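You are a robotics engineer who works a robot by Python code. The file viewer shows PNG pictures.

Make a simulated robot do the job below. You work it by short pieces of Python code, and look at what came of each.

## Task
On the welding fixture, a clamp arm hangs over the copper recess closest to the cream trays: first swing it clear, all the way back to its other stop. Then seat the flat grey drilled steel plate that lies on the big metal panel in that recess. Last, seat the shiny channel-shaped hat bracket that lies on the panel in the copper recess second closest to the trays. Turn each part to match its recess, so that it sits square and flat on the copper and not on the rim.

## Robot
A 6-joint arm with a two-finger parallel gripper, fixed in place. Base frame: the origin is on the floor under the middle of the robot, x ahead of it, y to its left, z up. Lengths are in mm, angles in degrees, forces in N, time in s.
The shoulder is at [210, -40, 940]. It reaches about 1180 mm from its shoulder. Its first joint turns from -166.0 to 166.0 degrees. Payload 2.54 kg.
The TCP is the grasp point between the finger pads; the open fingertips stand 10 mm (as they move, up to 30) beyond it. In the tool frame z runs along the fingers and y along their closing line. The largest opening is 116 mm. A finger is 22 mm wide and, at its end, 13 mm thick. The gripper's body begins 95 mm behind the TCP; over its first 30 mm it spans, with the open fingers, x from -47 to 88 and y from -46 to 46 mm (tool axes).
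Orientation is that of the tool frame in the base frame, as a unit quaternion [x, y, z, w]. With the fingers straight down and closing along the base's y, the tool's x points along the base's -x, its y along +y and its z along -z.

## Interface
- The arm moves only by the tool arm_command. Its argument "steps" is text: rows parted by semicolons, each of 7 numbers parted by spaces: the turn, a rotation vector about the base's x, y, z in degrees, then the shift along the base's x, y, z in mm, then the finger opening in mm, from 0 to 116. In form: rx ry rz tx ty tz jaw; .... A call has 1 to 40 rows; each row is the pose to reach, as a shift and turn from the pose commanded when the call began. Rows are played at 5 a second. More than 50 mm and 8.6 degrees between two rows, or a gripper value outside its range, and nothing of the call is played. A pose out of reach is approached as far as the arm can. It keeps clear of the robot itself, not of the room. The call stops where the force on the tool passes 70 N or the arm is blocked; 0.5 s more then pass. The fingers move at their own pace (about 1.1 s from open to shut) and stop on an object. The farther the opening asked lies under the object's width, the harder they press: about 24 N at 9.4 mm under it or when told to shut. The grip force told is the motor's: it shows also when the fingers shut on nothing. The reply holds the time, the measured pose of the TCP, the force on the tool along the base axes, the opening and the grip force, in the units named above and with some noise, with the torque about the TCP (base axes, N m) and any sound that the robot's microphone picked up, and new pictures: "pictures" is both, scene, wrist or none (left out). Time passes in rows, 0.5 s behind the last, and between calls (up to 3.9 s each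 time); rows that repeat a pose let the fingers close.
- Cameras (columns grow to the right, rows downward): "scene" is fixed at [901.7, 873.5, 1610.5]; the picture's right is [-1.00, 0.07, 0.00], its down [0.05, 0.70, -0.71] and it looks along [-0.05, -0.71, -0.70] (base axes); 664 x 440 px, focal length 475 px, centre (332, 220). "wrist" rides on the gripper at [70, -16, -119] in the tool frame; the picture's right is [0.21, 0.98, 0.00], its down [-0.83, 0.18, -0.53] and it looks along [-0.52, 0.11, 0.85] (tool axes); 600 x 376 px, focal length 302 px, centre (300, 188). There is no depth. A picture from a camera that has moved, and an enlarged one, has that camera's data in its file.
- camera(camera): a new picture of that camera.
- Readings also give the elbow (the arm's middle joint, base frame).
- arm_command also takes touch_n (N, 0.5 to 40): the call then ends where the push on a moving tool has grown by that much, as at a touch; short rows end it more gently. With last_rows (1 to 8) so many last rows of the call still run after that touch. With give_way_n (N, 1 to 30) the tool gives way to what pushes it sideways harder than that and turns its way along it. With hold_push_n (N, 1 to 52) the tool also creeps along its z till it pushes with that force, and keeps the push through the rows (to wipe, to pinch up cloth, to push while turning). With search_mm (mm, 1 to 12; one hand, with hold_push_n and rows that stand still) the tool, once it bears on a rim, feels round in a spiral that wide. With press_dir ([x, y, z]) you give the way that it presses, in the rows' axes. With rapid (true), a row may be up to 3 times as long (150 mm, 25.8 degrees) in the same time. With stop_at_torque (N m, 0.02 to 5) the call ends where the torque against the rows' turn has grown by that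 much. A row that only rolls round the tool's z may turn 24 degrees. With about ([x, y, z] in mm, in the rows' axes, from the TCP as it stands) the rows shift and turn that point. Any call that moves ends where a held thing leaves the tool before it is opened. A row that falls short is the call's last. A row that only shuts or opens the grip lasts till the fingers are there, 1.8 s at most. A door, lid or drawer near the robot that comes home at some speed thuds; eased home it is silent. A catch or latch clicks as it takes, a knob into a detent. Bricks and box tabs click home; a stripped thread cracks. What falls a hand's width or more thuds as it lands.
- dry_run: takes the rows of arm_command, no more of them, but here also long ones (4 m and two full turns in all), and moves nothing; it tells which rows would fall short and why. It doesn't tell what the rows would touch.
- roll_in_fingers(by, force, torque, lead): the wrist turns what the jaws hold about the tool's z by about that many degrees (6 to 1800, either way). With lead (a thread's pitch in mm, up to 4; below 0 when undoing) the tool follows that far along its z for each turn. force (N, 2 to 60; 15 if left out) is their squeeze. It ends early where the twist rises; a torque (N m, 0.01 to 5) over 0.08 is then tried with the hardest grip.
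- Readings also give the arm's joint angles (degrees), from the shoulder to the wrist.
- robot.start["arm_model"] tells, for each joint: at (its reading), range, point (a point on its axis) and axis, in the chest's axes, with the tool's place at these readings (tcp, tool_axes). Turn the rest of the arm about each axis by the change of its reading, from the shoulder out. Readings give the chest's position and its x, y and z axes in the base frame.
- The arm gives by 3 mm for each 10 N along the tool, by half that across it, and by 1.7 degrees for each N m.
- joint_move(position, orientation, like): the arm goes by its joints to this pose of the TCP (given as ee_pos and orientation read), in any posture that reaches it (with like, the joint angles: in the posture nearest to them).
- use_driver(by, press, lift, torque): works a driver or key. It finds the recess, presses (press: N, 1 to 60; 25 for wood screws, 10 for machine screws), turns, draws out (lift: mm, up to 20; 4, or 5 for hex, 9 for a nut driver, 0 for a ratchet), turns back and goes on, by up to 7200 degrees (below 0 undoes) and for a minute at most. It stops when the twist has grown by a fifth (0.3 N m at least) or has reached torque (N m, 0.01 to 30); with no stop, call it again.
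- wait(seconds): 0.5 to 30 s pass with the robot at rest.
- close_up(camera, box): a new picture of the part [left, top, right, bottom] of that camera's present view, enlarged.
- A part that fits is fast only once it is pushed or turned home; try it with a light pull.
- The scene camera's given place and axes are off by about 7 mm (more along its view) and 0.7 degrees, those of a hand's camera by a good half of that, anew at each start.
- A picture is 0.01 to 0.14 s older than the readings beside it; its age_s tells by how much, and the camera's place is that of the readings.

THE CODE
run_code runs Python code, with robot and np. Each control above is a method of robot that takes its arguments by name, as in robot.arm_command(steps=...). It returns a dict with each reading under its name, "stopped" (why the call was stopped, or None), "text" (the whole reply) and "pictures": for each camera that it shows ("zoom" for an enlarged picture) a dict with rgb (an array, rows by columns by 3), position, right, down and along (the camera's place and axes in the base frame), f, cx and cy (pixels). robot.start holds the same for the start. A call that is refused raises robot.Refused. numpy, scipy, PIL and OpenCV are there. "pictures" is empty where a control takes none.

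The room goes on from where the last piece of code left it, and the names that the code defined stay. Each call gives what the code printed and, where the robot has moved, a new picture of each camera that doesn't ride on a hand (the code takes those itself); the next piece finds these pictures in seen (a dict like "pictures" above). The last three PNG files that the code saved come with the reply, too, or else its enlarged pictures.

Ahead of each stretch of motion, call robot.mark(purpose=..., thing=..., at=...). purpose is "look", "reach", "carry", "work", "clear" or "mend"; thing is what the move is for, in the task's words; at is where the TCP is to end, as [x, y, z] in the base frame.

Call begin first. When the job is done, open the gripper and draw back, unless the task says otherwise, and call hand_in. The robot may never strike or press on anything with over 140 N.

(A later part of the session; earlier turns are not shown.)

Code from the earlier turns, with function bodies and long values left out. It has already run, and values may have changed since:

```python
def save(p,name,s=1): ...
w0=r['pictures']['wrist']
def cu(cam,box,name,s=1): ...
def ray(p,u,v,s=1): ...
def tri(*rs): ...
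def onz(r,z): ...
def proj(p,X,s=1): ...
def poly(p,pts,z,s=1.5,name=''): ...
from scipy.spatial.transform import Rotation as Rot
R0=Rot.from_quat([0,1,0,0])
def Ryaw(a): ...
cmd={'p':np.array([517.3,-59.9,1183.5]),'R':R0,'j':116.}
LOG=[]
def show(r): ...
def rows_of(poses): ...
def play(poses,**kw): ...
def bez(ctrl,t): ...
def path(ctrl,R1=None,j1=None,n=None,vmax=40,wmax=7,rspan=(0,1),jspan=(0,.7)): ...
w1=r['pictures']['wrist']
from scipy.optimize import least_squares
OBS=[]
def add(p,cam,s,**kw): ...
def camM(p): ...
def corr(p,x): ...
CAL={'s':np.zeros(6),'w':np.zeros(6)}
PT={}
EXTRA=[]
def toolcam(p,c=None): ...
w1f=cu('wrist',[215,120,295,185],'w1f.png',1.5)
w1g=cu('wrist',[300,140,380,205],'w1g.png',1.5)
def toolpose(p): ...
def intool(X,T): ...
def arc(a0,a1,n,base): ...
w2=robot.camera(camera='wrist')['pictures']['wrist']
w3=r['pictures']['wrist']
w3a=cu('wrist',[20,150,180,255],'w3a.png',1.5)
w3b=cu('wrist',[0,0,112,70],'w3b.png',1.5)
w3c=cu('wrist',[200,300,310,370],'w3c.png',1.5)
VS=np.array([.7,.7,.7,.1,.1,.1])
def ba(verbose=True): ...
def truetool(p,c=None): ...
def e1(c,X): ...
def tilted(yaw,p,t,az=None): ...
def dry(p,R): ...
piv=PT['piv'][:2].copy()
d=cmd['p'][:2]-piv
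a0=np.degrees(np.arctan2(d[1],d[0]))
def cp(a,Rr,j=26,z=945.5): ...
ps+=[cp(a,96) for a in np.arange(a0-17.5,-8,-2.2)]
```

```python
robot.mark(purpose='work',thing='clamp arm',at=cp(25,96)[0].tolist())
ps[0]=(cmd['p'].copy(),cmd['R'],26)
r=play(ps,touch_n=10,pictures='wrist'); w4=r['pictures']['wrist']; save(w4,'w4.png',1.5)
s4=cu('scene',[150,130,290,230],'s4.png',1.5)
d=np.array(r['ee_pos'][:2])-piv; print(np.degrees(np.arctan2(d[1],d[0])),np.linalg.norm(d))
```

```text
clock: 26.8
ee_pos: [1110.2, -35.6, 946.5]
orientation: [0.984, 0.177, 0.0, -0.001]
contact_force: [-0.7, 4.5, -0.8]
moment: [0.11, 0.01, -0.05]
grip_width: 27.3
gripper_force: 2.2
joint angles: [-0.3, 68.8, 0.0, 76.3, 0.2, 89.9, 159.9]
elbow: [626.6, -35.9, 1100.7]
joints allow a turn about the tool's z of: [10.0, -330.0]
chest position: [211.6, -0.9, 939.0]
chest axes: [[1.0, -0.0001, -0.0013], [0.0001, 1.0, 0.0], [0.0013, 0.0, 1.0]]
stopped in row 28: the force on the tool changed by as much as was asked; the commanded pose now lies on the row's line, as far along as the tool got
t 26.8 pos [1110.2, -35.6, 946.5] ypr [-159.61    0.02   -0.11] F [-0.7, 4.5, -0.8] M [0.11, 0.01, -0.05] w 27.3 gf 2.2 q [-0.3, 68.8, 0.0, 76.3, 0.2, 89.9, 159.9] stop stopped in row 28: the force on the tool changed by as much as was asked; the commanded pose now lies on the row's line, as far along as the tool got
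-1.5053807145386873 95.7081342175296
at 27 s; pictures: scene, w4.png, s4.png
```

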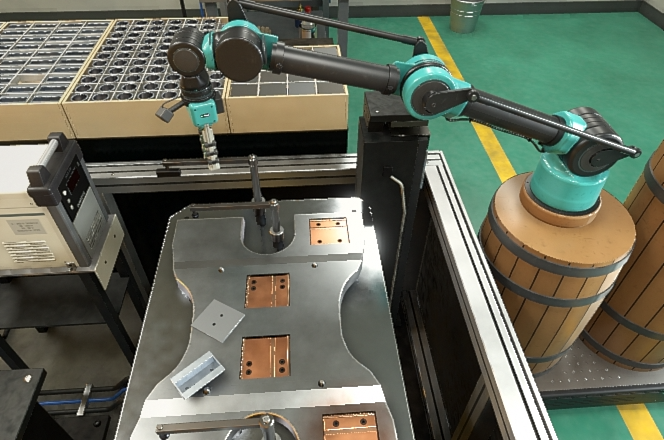

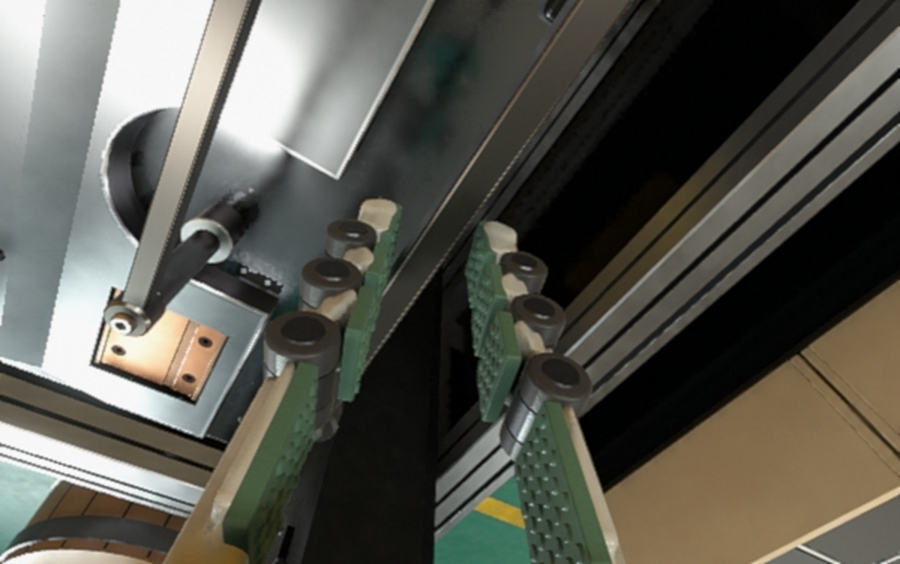

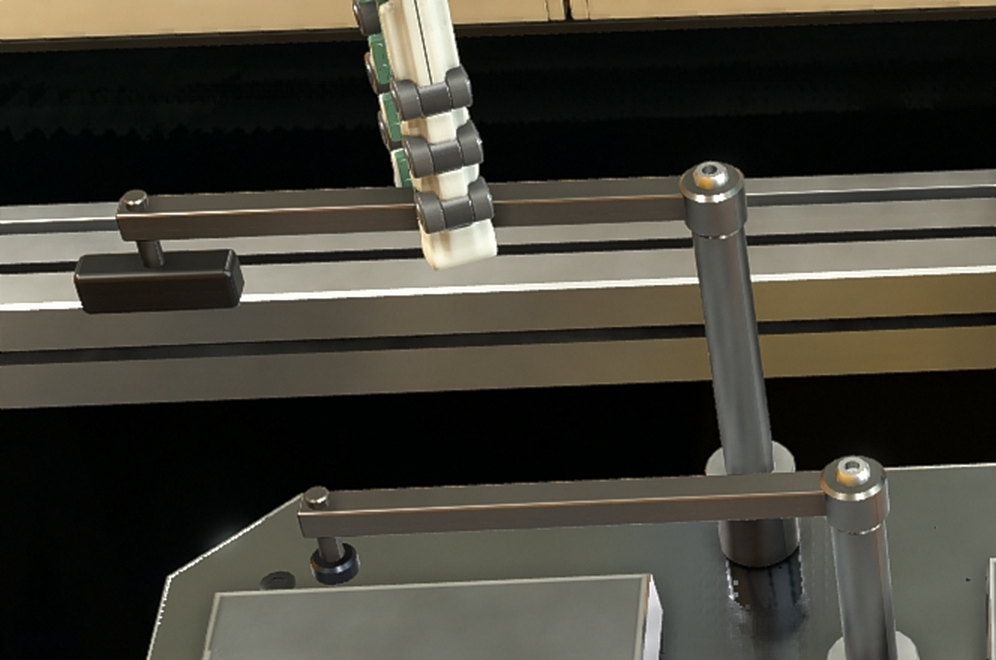

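```python
cs=lambda p:corr(p,CAL['s'])
cw=lambda p:corr(p,CAL['w']+CAL['V'].get(tuple(p['position']),np.zeros(6)))
tb=onz(ray(cs(s4),135,198,1.5),PT['tipb'][2]); print('tip',tb,np.degrees(np.arctan2(*(tb[:2]-piv)[::-1])))
def D(p,R): return np.linalg.norm(np.array(p)-245*R.apply([0,0,1])-[211,-40,940])
pc=np.mean([PT[k] for k in ('P1','P2','P3','P4')],0); print(pc)
Rp=tilted(-123.3,pc,4.5,56.7)
tip=np.r_[pc[:2],793.5]; pgr=tip-22*Rp.apply([0,0,1]); print(pgr,D(pgr,Rp))
pre=pgr+[-8,-4,42]; print(D(pre,Rp))
p0=cmd['p'].copy(); Rc=cmd['R']
ps=[(p0+[-1,2.5,1],Rc,44),(p0+[-5,3,12],Rc,50),(p0+[-14,3,32],Rc,54),(p0+[-24,8,50],Rc,58)]
keep=dict(cmd); cmd.update(p=ps[-1][0],j=58)
ps2=path([[1070,20,1020],[1062,290,990],pre],Rp,92,n=14,jspan=(0,.6))[1:]; cmd.update(keep)
ps+=ps2
for p,R,j in ps: print(p,round(D(p,R)),round(j))
print(robot.dry_run(steps=rows_of(ps))['text'])
```

```text
tip [1213.88  -30.89  939.4 ] 0.6306366513815542
[1082.29  317.27  796.62]
[1081.35  315.83  815.43] 932.2050486536016
929.7463710072249
[1109.2  -33.1  947.5] 933 44
[1105.2  -32.6  958.5] 932 50
[1096.2  -32.6  978.5] 930 54
[1086.2  -27.6  996.5] 926 58
[1081.54   -6.79 1001.94] 923 66
[1078.21   17.93 1003.72] 921 70
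[1075.14   49.76 1002.91] 919 74
[1072.51   86.7   999.02] 918 78
[1070.42  126.7   991.74] 918 82
[1068.95  167.7   980.77] 920 86
[1068.16  207.44  965.87] 923 90
[1068.1   243.49  946.98] 926 92
[1068.79  273.19  924.62] 929 92
[1070.09  294.2   900.61] 931 92
[1071.63  305.95  878.63] 931 92
[1072.87  310.73  863.12] 930 92
[1073.35  311.83  857.43] 930 92
every row is in reach
at 27 s; pictures: scene
```

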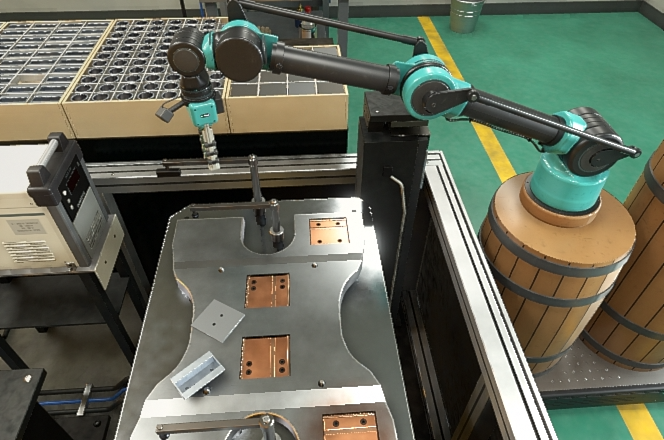

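```python
robot.mark(purpose='clear',thing='clamp arm',at=ps[3][0].tolist())
r=play(ps[:4])
robot.mark(purpose='reach',thing='flat grey drilled steel plate',at=pgr.tolist())
r=play(path([[1070,20,1020],[1062,290,990],pre],Rp,88,n=14,jspan=(0,.6)),pictures='wrist'); w5=r['pictures']['wrist']; save(w5,'w5.png',1.5); r5=r
s5=cu('scene',[165,265,285,345],'s5.png',1.5)
```

```text
t 28.0 pos [1084.2, -28.8, 996.3] ypr [-159.72   -0.42    0.39] F [-0.1, 0.5, -0.4] M [-0.01, 0.0, 0.0] w 57.9 gf 0.1 q [-0.9, 61.2, 0.0, 76.9, -0.5, 90.2, 160.6] stop None
t 31.7 pos [1073.1, 309.7, 858.6] ypr [-123.37    4.09    0.38] F [0.1, -0.3, 0.2] M [-0.01, 0.0, 0.04] w 87.1 gf 0.1 q [-21.5, 71.0, 0.0, 87.0, 2.1, 86.4, 144.9] stop None
at 32 s; pictures: scene, w5.png, s5.png
```

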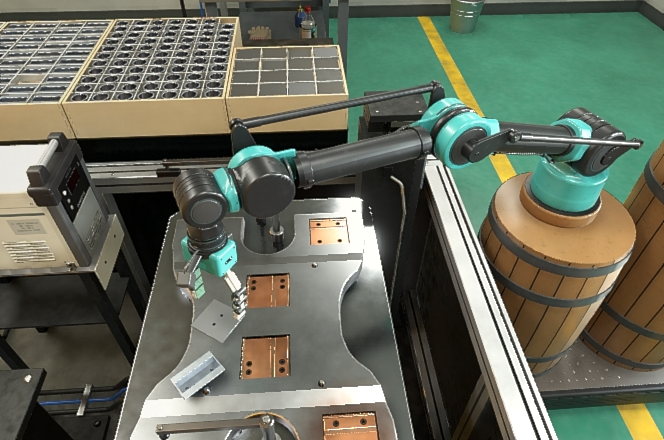

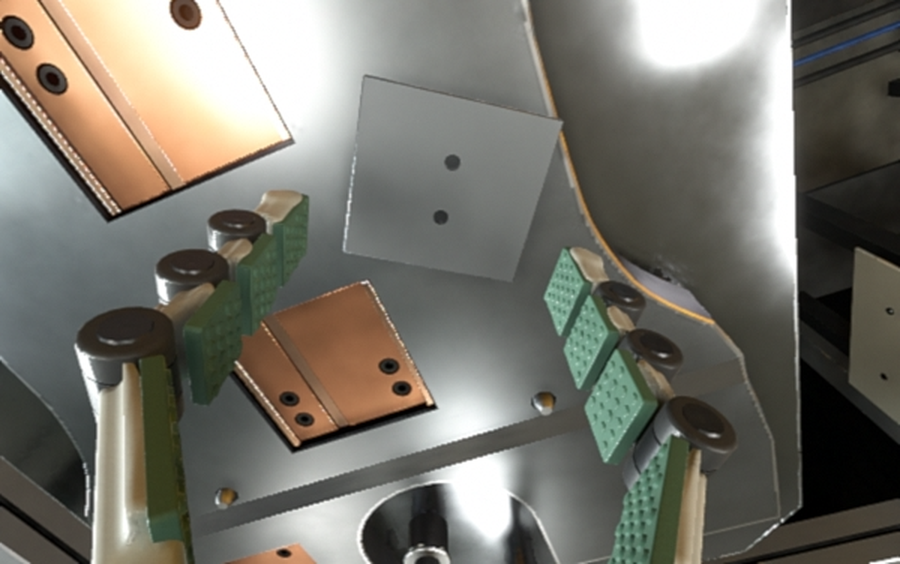

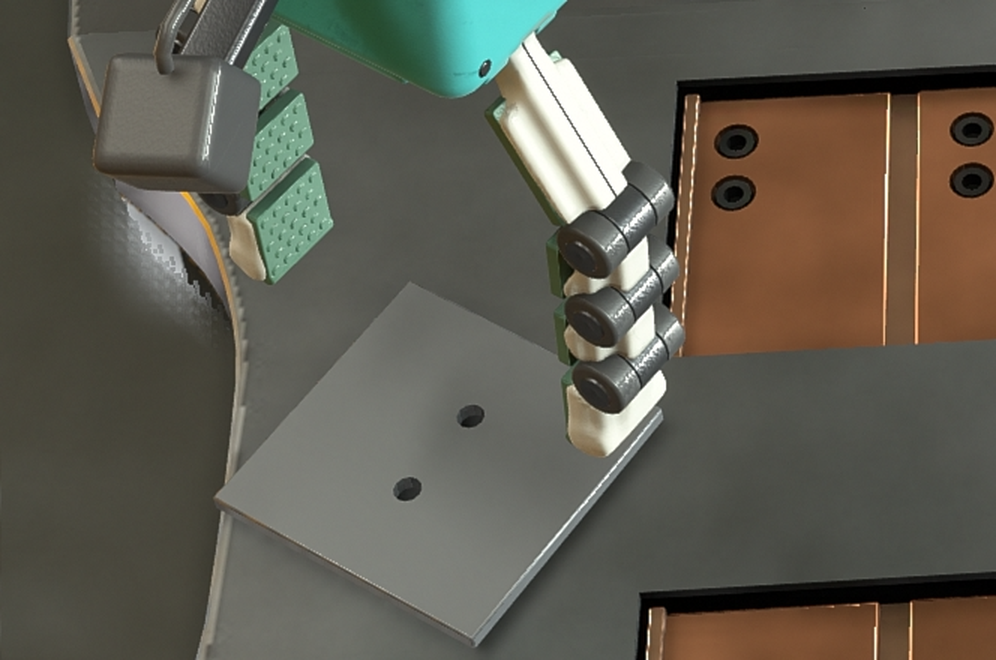

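```python
w5a=cu('wrist',[190,40,430,195],'w5a.png',1.5)
w5b=cu('wrist',[145,180,305,305],'w5b.png',1.5)
w5c=cu('wrist',[345,155,455,230],'w5c.png',1.5)
```

```text
at 32 s; pictures: w5a.png, w5b.png, w5c.png
```

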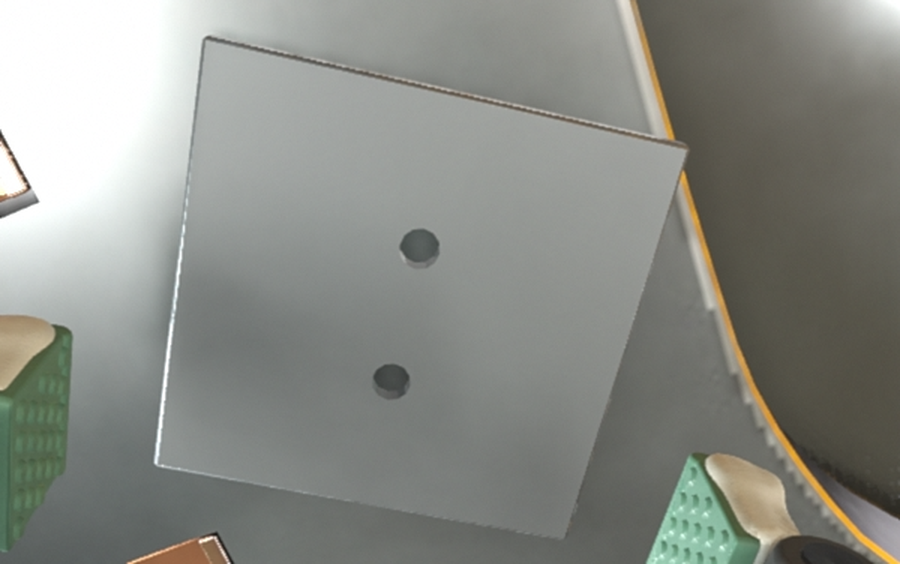

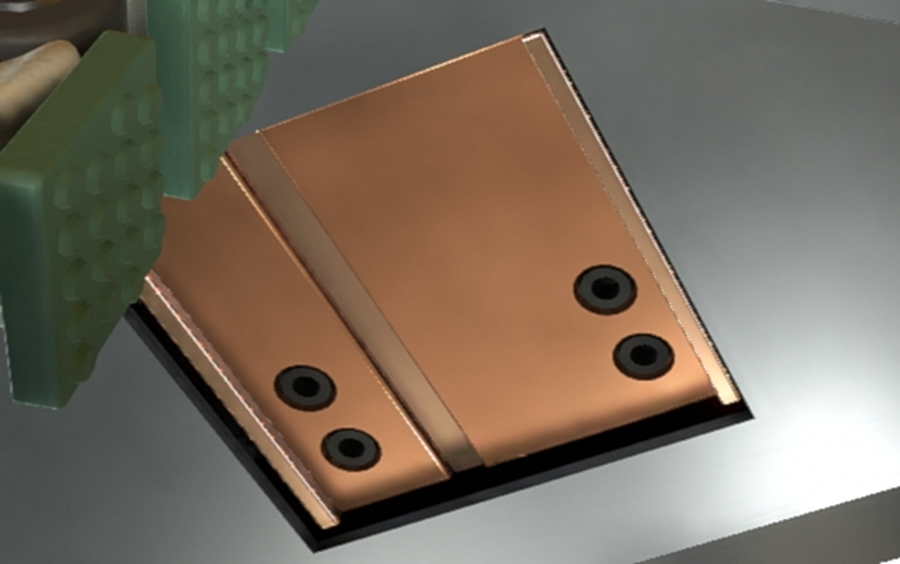

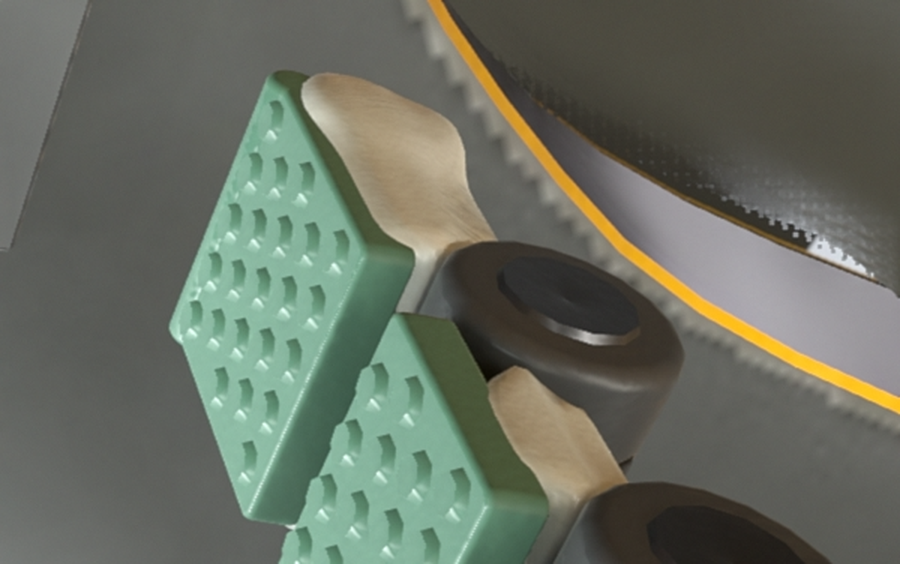

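```python
add(w5a,'w',1.5,P3=(203,38),P4=(689,149),P1=(566,540),P2=(154,466),Ph2=(419.5,248),Ph1=(391.5,381.5))
add(w5b,'w',1.5,B4=(546,27),B1=(755,418),B2=(313,553),Bs1=(644,355),Bs2=(605,288),Bs3=(351,448),Bs4=(305,387))
add(w5c,'w',1.5,K1=(273,67),K2=(167,331),K3=(369,248),K4=(245,519))
add(s5,'s',1.5,K1=(271,285),K2=(334,223),K3=(251,214),K4=(317,161),K5=(591,389))
add(w5,'w',1.5,K5=(236,221))
ba(False)
T5=truetool(w5); print(T5[0],(Rot.from_matrix(T5[1])*Rp.inv()).as_rotvec(degrees=True),cmd['p'])
for k in ('K1','K2','K3','K4','K5'): print(k,PT[k],intool(PT[k],T5))
for k in ('F1','F3','Ga'): print(k,intool(PT[k],truetool(w1)))
def rect(ks):
    X=np.array([PT[k] for k in ks]); print(ks,'centre',X.mean(0))
    for i in range(4):
        d=X[(i+1)%4]-X[i]; print('  ',X[i],'len %.1f ang %.1f'%(np.linalg.norm(d),np.degrees(np.arctan2(d[1],d[0]))))
    return X.mean(0)
pc=rect(['P1','P2','P3','P4']); Ac=rect(['A1','A2','A3','A4']); Bc=rect(['B1','B2','B3','B4']); print((PT['Ph1']+PT['Ph2'])/2)
for p,uv,n in [(w0,(686,327),116),(w0,(157,231),116),(w5,(236,221),87),(w5c,(569,293),87),(w1f,(120,248),43),(w1g,(679,323),43),(w4,(350,231),27),(w2,(376,237),12),(w2,(496,259),12)]:
    o,d=ray(toolcam(p),*uv,1.5); print(n,o+d*(12.1-o[0])/d[0])
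```

```text
cal [ 0.06  1.52  0.57  0.11  0.39 -0.26] [ 6.08 -0.68 -2.93  0.2  -0.09  0.26] sd [2.   2.96 2.9  0.11 0.11 0.09 0.32 1.83 2.93 0.07 0.08 0.1 ]
views [[-0.1  -0.28  0.03  0.04 -0.02  0.05]
 [-0.1   0.04 -0.11  0.02  0.07 -0.02]
 [-0.28 -0.01 -0.43  0.07 -0.03  0.05]
 [ 0.18  0.24  0.27 -0.04 -0.02 -0.  ]
 [ 0.07  0.09  0.23 -0.09 -0.   -0.05]]
rms 0.3936795086086555 []
[1074.26  310.46  856.96] [-0.5   0.05 -0.12] [1073.35  311.83  857.43]
K1 [1117.47  296.72  840.67] [11.13 43.57 17.3 ]
K2 [1104.99  278.48  839.64] [-10.98  43.2   16.76]
K3 [1115.84  300.84  873.03] [ 15.96  40.07 -14.82]
K4 [1105.18  277.37  862.21] [-10.21  44.05  -5.81]
K5 [1034.57  350.81  867.77] [ 12.57 -55.3  -10.18]
F1 [ 10.54 -21.75  26.46]
F3 [ 10.99 -22.52   1.78]
Ga [ 12.08 -33.87  -1.24]
['P1', 'P2', 'P3', 'P4'] centre [1082.48  317.38  797.09]
   [1095.07  265.27  797.22] len 78.5 ang 146.8
   [1029.43  308.27  797.13] len 73.4 ang 56.6
   [1069.8   369.6   797.19] len 78.7 ang -33.3
   [1135.62  326.4   796.81] len 73.4 ang -123.6
['A1', 'A2', 'A3', 'A4'] centre [841.86  69.86 784.58]
   [888.63  25.26 784.34] len 93.8 ang 179.8
   [794.8   25.54 784.46] len 88.9 ang 89.8
   [795.06 114.48 784.79] len 93.9 ang -0.2
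   [888.96 114.16 784.73] len 88.9 ang -90.2
['B1', 'B2', 'B3', 'B4'] centre [985.42 245.65 792.86]
   [1032.2   201.15  792.79] len 93.8 ang 179.9
   [938.36 201.39 792.87] len 88.8 ang 89.7
   [938.81 290.15 792.99] len 93.5 ang -0.1
   [1032.32  289.91  792.8 ] len 88.8 ang -90.1
[1082.71  317.38  797.51]
116 [ 12.1   69.33 -22.17]
116 [ 12.1  -69.49 -21.97]
87 [ 12.1  -55.72  -9.82]
87 [12.1  55.81 -8.46]
43 [ 12.1  -33.93  -1.2 ]
43 [12.1  34.03 -1.41]
27 [ 12.1  -26.54  -3.23]
12 [ 12.1  -18.96  -3.89]
12 [12.1  16.82 -3.45]
at 32 s; pictures: none, as the robot has not moved
```

```python
OBS[:]=[o for o in OBS if o[0] not in('K1','K2','K3','K4')]
err=T5[0]-cmd['p']
Rp2=Rot.from_rotvec([0.3,0,0.05],degrees=True)*Rp
pg=np.r_[pc[:2],794]-20*Rp.apply([0,0,1])-err*[.7,.7,0]
robot.mark(purpose='reach',thing='flat grey drilled steel plate',at=pg.tolist())
a=np.r_[pg[:2],822]
r=play(path([a+[0,0,12],a],Rp2,n=4),pictures='wrist'); w6=r['pictures']['wrist']; save(w6,'w6.png',1.5)
print(toolpose(w6)[0],a,intool(pc,toolpose(w6)))
w6a=cu('wrist',[180,100,420,250],'w6a.png',1.5)
```

```text
t 33.0 pos [1079.7, 314.8, 823.9] ypr [-122.97    4.31   -0.01] F [-0.3, 0.0, -0.6] M [0.05, -0.01, 0.01] w 87.1 gf 0.0 q [-21.5, 73.9, 0.0, 89.0, 2.6, 86.3, 144.4] stop None
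[1080.66  314.03  822.76] [1080.98  317.03  822.  ] [ 1.81 -0.31 25.89]
at 33 s; pictures: scene, w6.png, w6a.png
```

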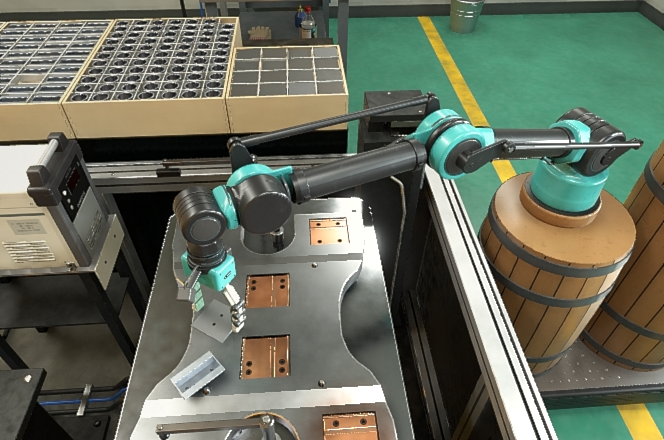

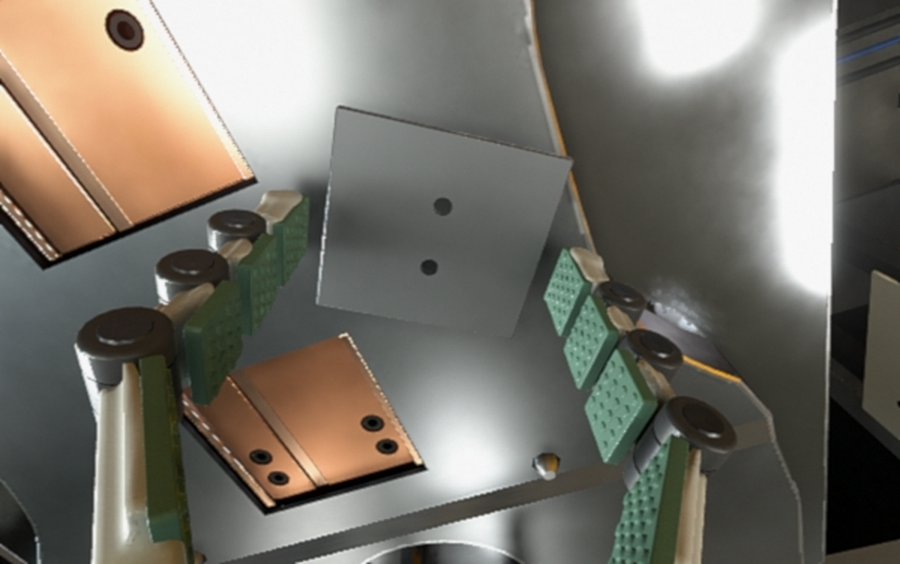

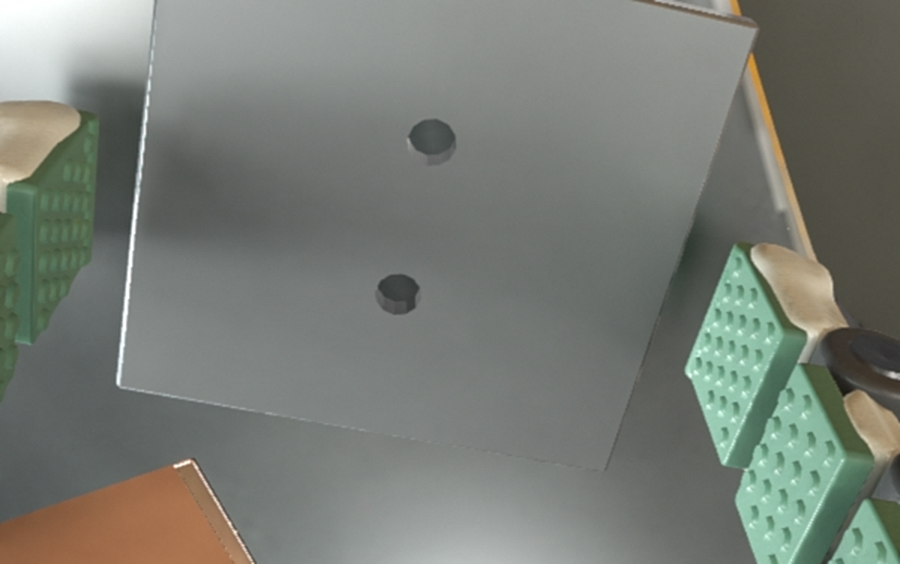

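```python
T6=toolpose(w6)
h=[onz(ray(cw(w6a),*uv,1.5),797.4) for uv in [(432,142),(398,294)]]; print(np.mean(h,0),intool(np.mean(h,0),T6))
u=np.array([np.cos(np.radians(56.7)),np.sin(np.radians(56.7)),0])
b=cmd['p']+3.2*u
ps=[(np.r_[b[:2],z],Rp2,88) for z in np.arange(820,806,-1.)]
print(robot.dry_run(steps=rows_of(ps))['text'])
r=play(ps,touch_n=3,pictures='wrist'); w7=r['pictures']['wrist']; print(toolpose(w7)[0],intool(pc,toolpose(w7)))
w7a=cu('wrist',[180,100,420,250],'w7a.png',1.5)
w7b=cu('wrist',[335,155,425,230],'w7b.png',1.5)
s7=cu('scene',[182,285,262,350],'s7.png',1.5)
```

```text
[1082.28  316.31  797.4 ] [ 0.83  0.1  25.5 ]
every row is in reach
clock: 35.5
ee_pos: [1082.8, 316.8, 815.2]
orientation: [0.878, 0.478, 0.033, -0.018]
contact_force: [-0.3, 0.1, 1.3]
moment: [-0.01, 0.02, 0.04]
grip_width: 87.1
gripper_force: 0.2
joint angles: [-21.6, 75.7, 0.0, 88.3, 2.6, 86.3, 144.5]
elbow: [610.6, 123.3, 1051.3]
joints allow a turn about the tool's z of: [20.0, -310.0]
chest position: [211.8, 0.9, 938.4]
chest axes: [[1.0, 0.0, -0.0012], [0.0, 1.0, -0.0008], [0.0012, 0.0008, 1.0]]
stopped in row 10: the force on the tool changed by as much as was asked; the commanded pose now lies on the row's line, as far along as the tool got
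t 35.5 pos [1082.8, 316.8, 815.2] ypr [-122.87    4.31   -0.  ] F [-0.3, 0.1, 1.3] M [-0.01, 0.02, 0.04] w 87.1 gf 0.2 q [-21.6, 75.7, 0.0, 88.3, 2.6, 86.3, 144.5] stop stopped in row 10: the force on the tool changed by as much as was asked; the commanded pose now lies on the row's line, as far along as the tool got
[1083.02  318.89  813.71] [-2.82  0.38 16.46]
at 36 s; pictures: scene, w7a.png, w7b.png, s7.png
```

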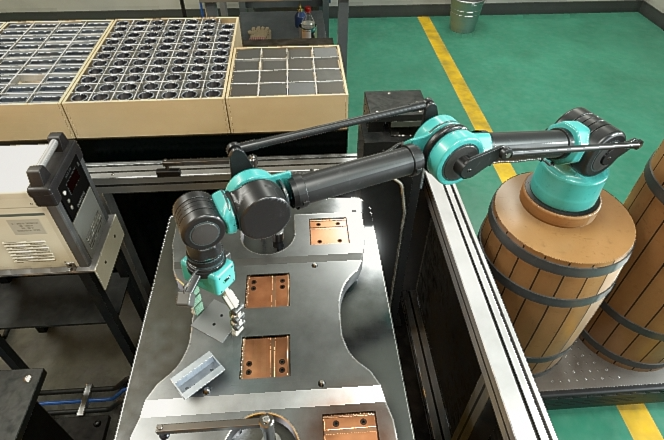

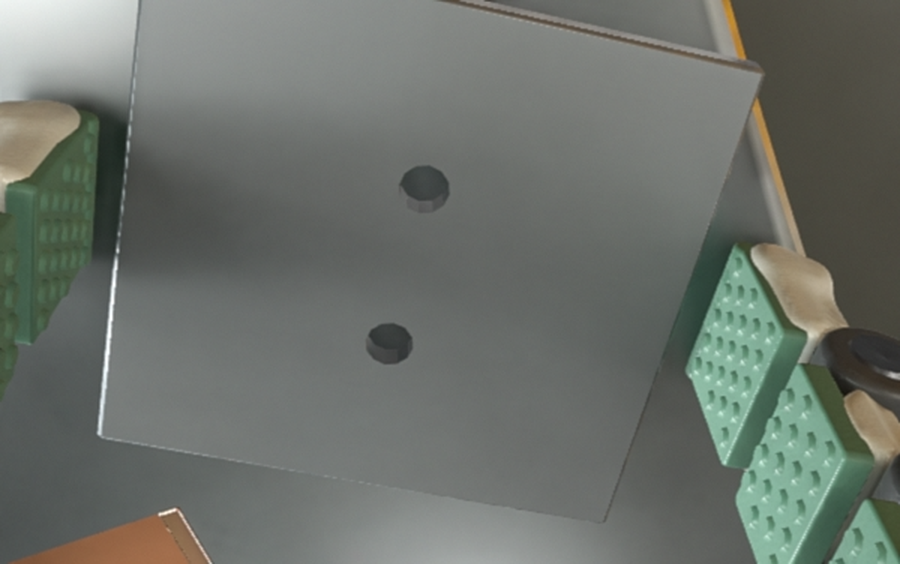

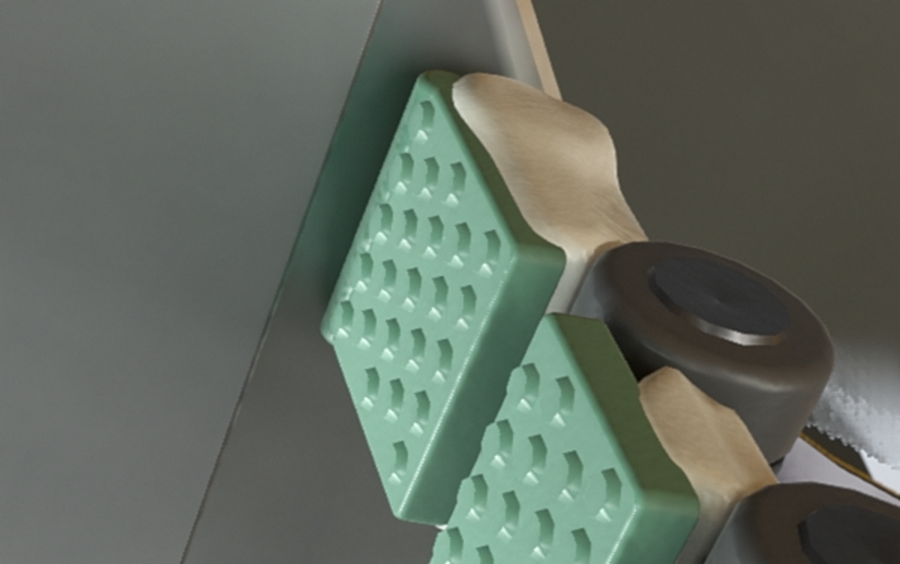

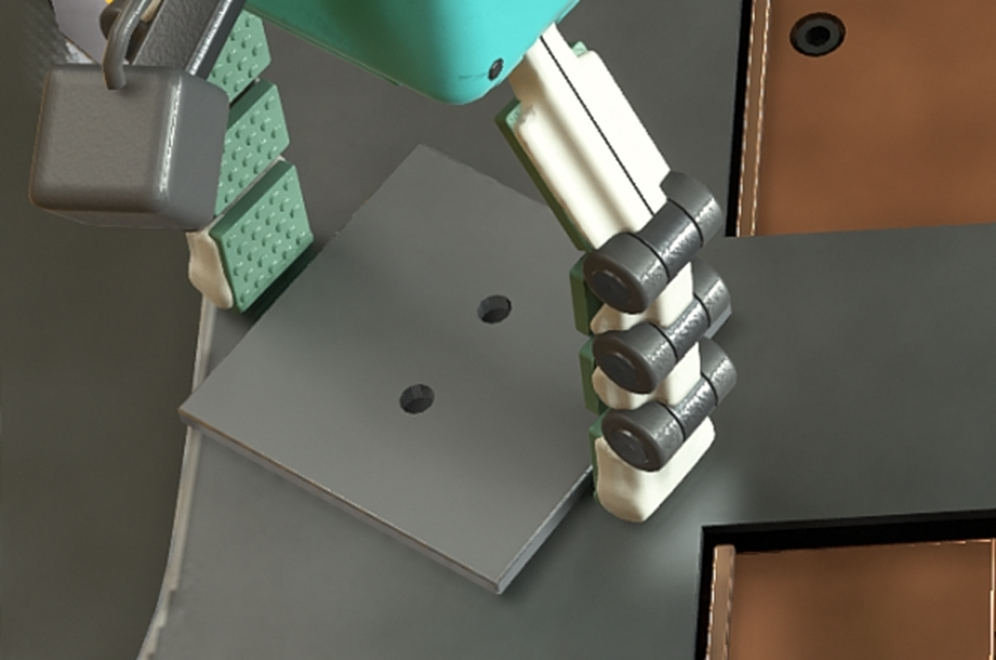

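```python
cmd.update(p=np.r_[b[:2],813.4],R=Rp2)
q=cmd['p']+[0,0,1.5]
r=play([(q,Rp2,88),(q,Rp2,69)],pictures='wrist'); w8=r['pictures']['wrist']; print(toolpose(w8)[0])
w8a=cu('wrist',[180,85,420,235],'w8a.png',1.5)
s8=cu('scene',[182,285,262,350],'s8.png',1.5)
```

```text
t 36.6 pos [1081.2, 317.9, 819.9] ypr [-122.94    4.38    0.82] F [-2.1, 1.0, 4.6] M [-0.13, -0.18, -0.05] w 79.2 gf 23.4 q [-21.8, 74.5, 0.0, 89.1, 2.0, 85.9, 144.6] stop None
[1082.62  317.5   817.65]
at 37 s; pictures: scene, w8a.png, s8.png
```

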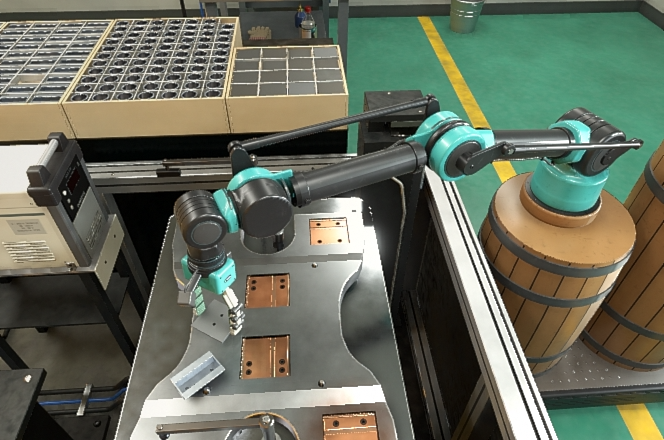

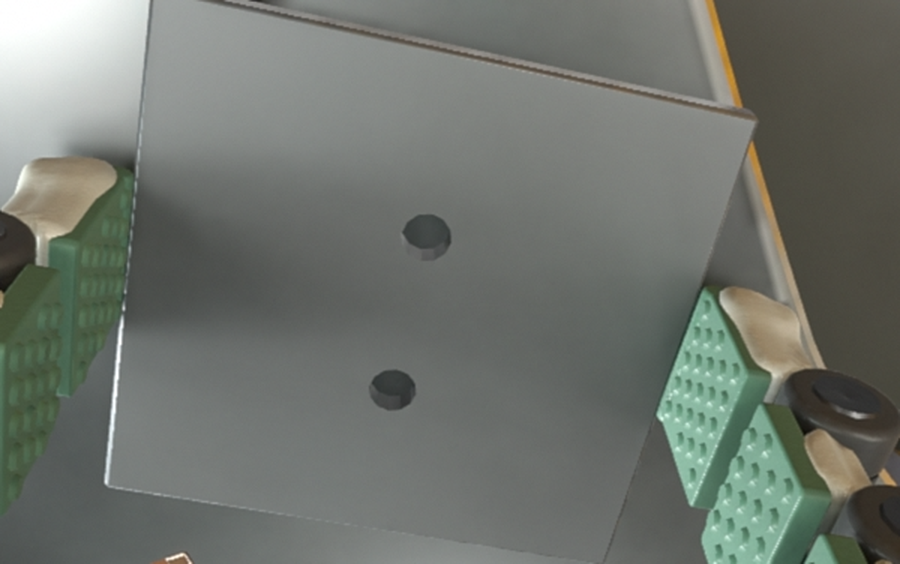

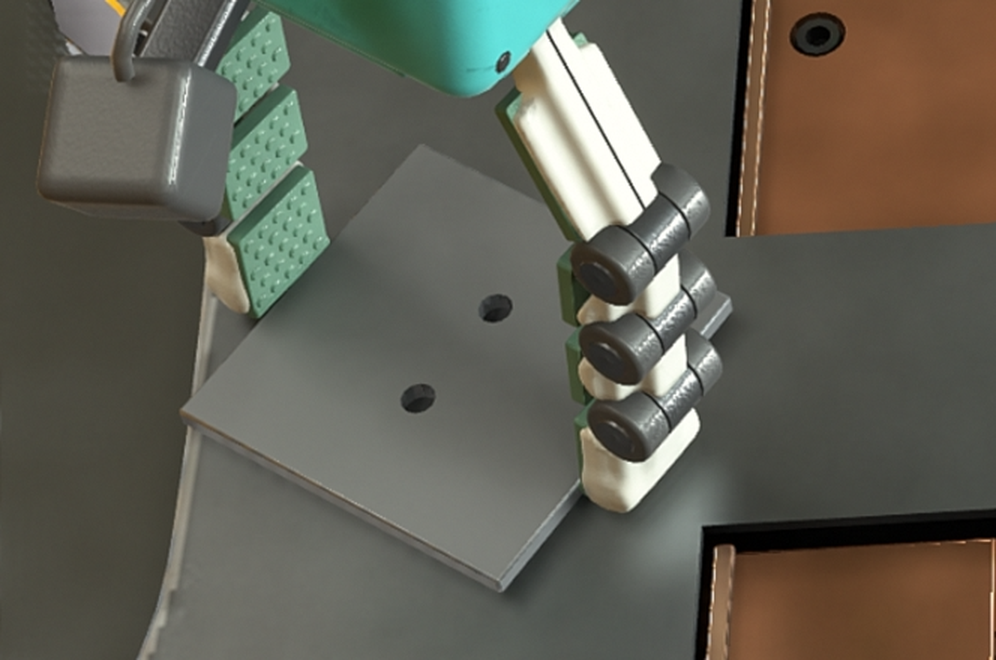

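```python
w8b=cu('wrist',[140,115,260,200],'w8b.png',1.5)
w8c=cu('wrist',[335,150,435,225],'w8c.png',1.5)
s8b=cu('scene',[222,318,252,340],'s8b.png',1.2)
```

```text
at 37 s; pictures: w8b.png, w8c.png, s8b.png
```

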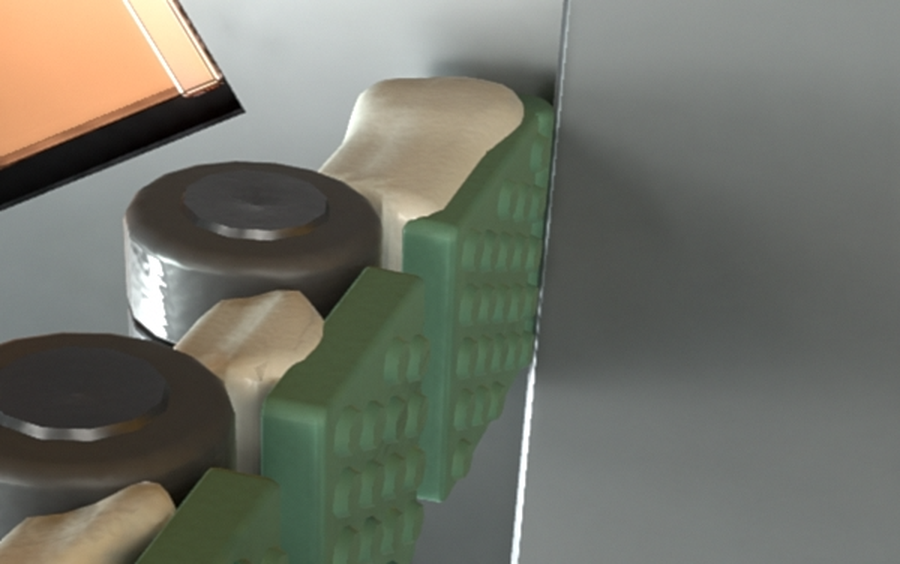

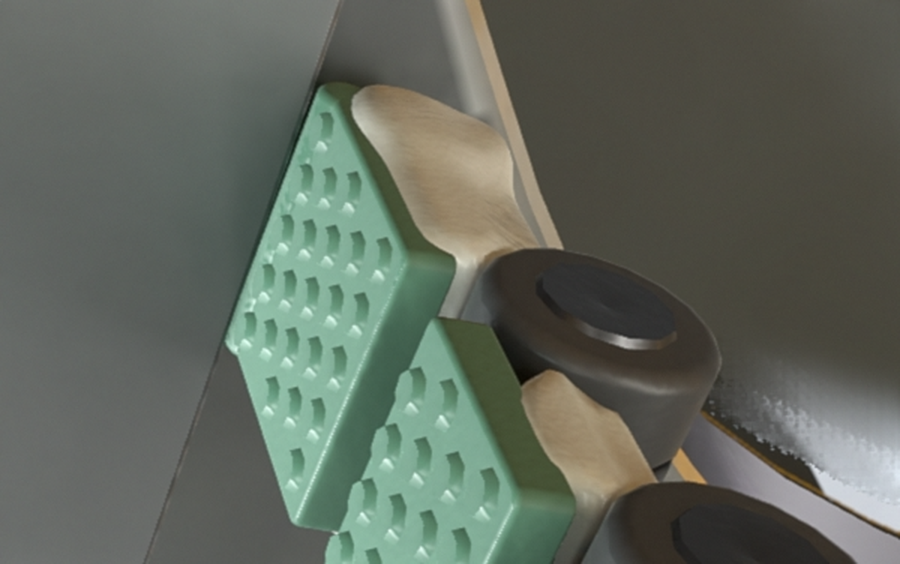

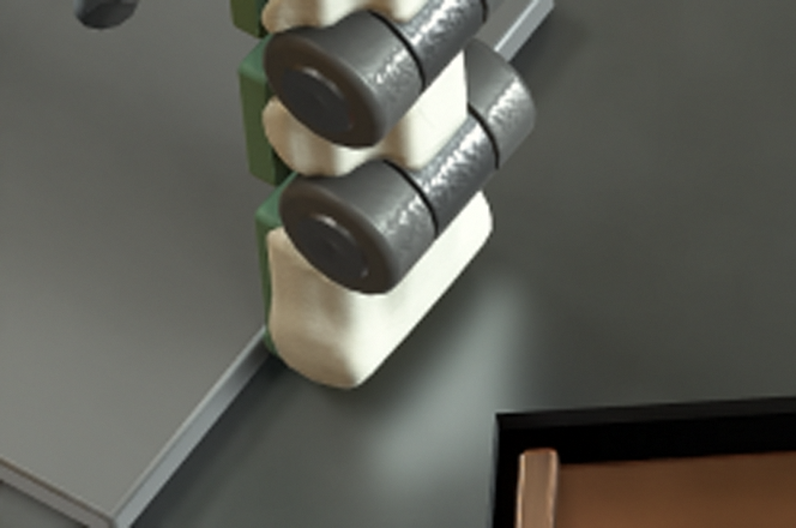

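```python
def onx(p,uv,x):
    o,d=ray(toolcam(p),*uv,1.5); return o+d*(x-o[0])/d[0]
print('hinges',onx(w8b,(255,200),12.1),onx(w8c,(608,301),12.1))
print('tips',onx(w8b,(553,100),10.6),onx(w8c,(321,81),10.6),onx(w8c,(223,346),-10.6),'pad tops',onx(w8b,(459,226),11),onx(w8c,(410,258),11),onx(w8c,(293,525),-11))
import cv2
def pnp(cam,model,uvs,R0_,t0,s=1.5):
    def f(x):
        R=Rot.from_rotvec(x[3:])*R0_
        return np.ravel([proj(c,R.apply(m)+x[:3])-((np.array(uv)+.5)/s) for c,m,uv in zip(cam if isinstance(cam,list) else [cam]*len(uvs),model,uvs)])
    o=least_squares(f,np.r_[t0,0,0,0]); return o.x[:3],Rot.from_rotvec(o.x[3:])*R0_,np.abs(o.fun).max()
Rpl=Ryaw(-123.35)
PM={k:Rpl.inv().apply(PT[k]-pc) for k in ('P1','P2','P3','P4','Ph1','Ph2')}; print(PM)
save(w8,'w8.png',1.5)
T8=toolpose(w8)
for k,uv in {'Ph2':(426,237),'Ph1':(392,390),'P2':(104,487),'P4':(756,122)}.items():
    X=onz(ray(cw(w8a),*uv,1.5),797.2); print(k,X-PT[k],intool(X,T8))
```

```text
hinges [ 12.1  -51.83  -5.99] [12.1  51.76 -6.51]
tips [ 10.6  -39.69  21.23] [10.6  39.63 20.37] [-10.6   38.85  17.95] pad tops [ 11.   -40.28  -2.24] [11.   40.3  -3.73] [-11.    40.52  -2.35]
{'P1': array([-36.61,  39.17,  -0.13]), 'P2': array([-36.78, -39.3 ,  -0.04]), 'P3': array([ 36.65, -39.3 ,  -0.11]), 'P4': array([36.74, 39.43,  0.28]), 'Ph1': array([-11.94,   0.22,  -0.4 ]), 'Ph2': array([12.2 ,  0.17, -0.45])}
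Ph2 [-0.46 -1.11 -0.34] [ 9.23  0.17 21.23]
Ph1 [-0.54 -1.2  -0.29] [-14.96   0.02  19.35]
P2 [-0.91 -1.43  0.07] [-39.79 -39.87  16.92]
P4 [-0.46 -1.03  0.39] [33.44 39.57 23.61]
at 37 s; pictures: w8.png
```

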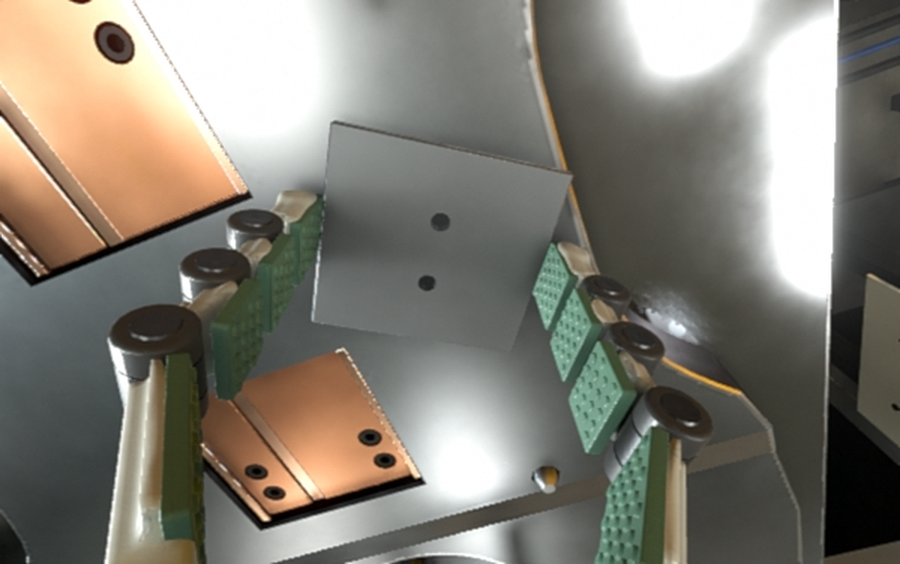

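```python
robot.mark(purpose='carry',thing='flat grey drilled steel plate',at=[float(Ac[0]),float(Ac[1]),809])
r=play(path([cmd['p']+[-1,0,12],cmd['p']+[-8,-4,22]],n=5),pictures='wrist'); w9=r['pictures']['wrist']; save(w9,'w9.png',1.5)
w9a=cu('wrist',[180,85,420,235],'w9a.png',1.5)
s9=cu('scene',[182,275,272,345],'s9.png',1.5)
```

```text
t 37.9 pos [1074.3, 314.6, 838.2] ypr [-122.86    4.5     0.36] F [-0.2, 0.2, -2.0] M [-0.02, 0.01, -0.01] w 79.2 gf 22.6 q [-21.7, 71.1, 0.0, 89.9, 2.3, 86.0, 144.6] stop None
at 38 s; pictures: scene, w9.png, w9a.png, s9.png
```

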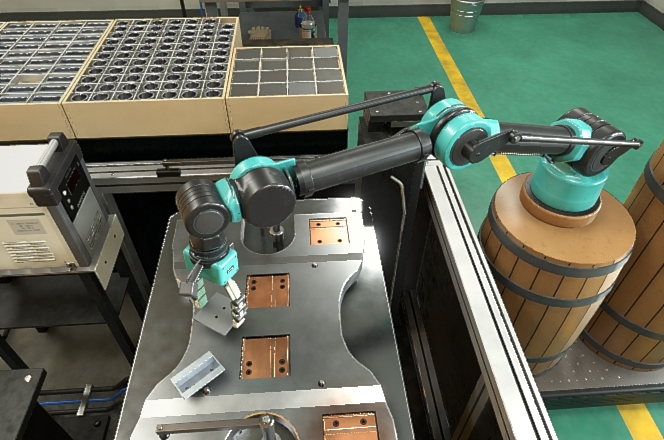

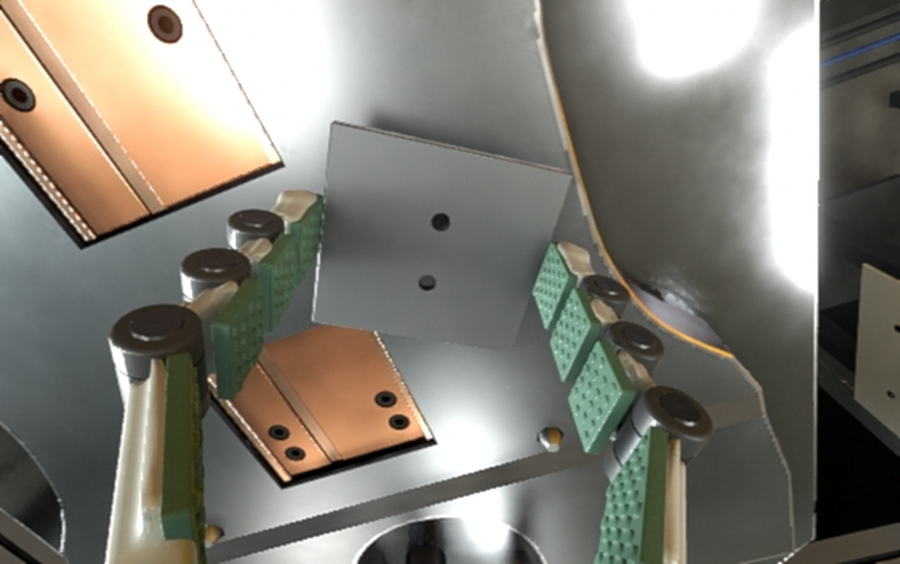

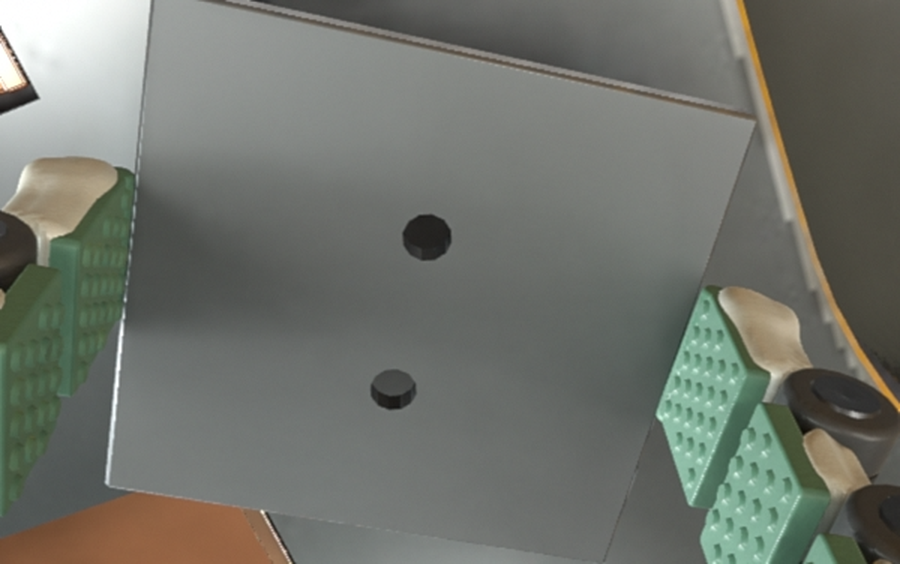

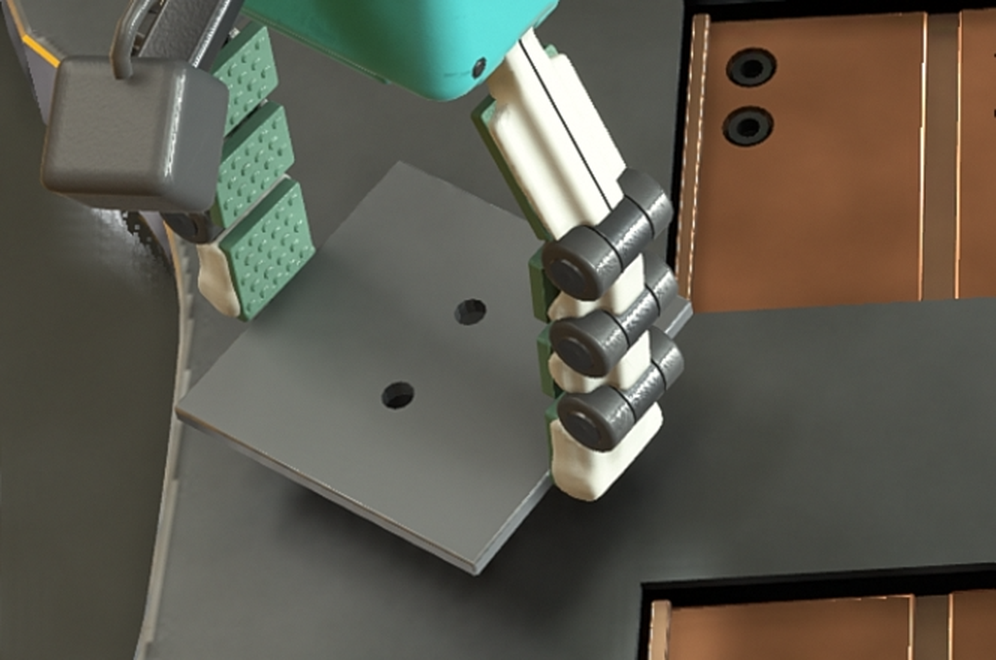

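```python
ks=['Ph2','Ph1','P2','P4','P1','P3']
tp,Rtp,e=pnp([toolcam(w9a)]*5+[toolcam(w9)],[PM[k] for k in ks],[(427,237),(393,389.5),(104,487),(756,122),(605,563),(331,123)],Rot.from_euler('y',-4.5,degrees=True),[-3,0,20])
print(tp,Rtp.as_rotvec(degrees=True),e)
Rtp8=Rot.from_matrix(T8[1]).inv()*Rpl; print(Rtp8.as_rotvec(degrees=True))
Rin=Rot.from_rotvec((Rtp.as_rotvec()+Rtp8.as_rotvec())/2*[0,1,1])
RA=Ryaw(-90.2)*Rin.inv()
pA=np.r_[Ac[:2],788.9]-RA.apply(tp); print(pA,(RA*R0.inv()).as_euler('ZYX',degrees=True))
ps=path([[1000,300,860],[860,200,860],[pA[0],pA[1]+5,850],pA+[0,0,12]],RA,vmax=30,rspan=(0,.85))
print(len(ps),robot.dry_run(steps=rows_of(ps))['text'])
print(min(np.linalg.norm(p[:2]-PT['piv2'][:2]) for p,_,_ in ps))
robot.mark(purpose='carry',thing='flat grey drilled steel plate',at=pA.tolist())
r=play(ps,pictures='wrist'); w10=r['pictures']['wrist']; save(w10,'w10.png',1.5)
w10a=cu('wrist',[170,50,430,260],'w10a.png',1.5)
s10=cu('scene',[285,195,375,255],'s10.png',1.5)
```

```text
[-2.72  0.16 19.84] [ 1.32 -4.47  0.38] 2.0542222383198236
[ 0.71 -4.44  0.45]
[841.69  71.03 808.89] [-89.78   4.46   0.02]
19 every row is in reach
123.8202802059664
clock: 41.0
ee_pos: [860.4, 130.2, 850.5]
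orientation: [0.72, 0.693, 0.032, -0.023]
contact_force: [-0.4, 0.9, 0.0]
moment: [0.0, 0.0, -0.01]
grip_width: 68.8
gripper_force: 0.0
joint angles: [-13.1, 31.9, 0.0, 124.0, 4.1, 88.1, 105.3]
elbow: [438.9, 15.7, 1318.6]
joints allow a turn about the tool's z of: [60.0, -270.0]
chest position: [211.8, -0.0, 938.4]
chest axes: [[1.0, 0.0003, -0.0009], [-0.0003, 1.0, -0.0001], [0.0009, 0.0001, 1.0]]
stopped in row 14: the held thing left the tool; the commanded pose is now the measured one
t 41.0 pos [860.4, 130.2, 850.5] ypr [-92.16   4.47   0.65] F [-0.4, 0.9, 0.0] M [0.0, 0.0, -0.01] w 68.8 gf 0.0 q [-13.1, 31.9, 0.0, 124.0, 4.1, 88.1, 105.3] stop stopped in row 14: the held thing left the tool; the commanded pose is now the measured one
at 41 s; pictures: scene, w10.png, w10a.png, s10.png
```

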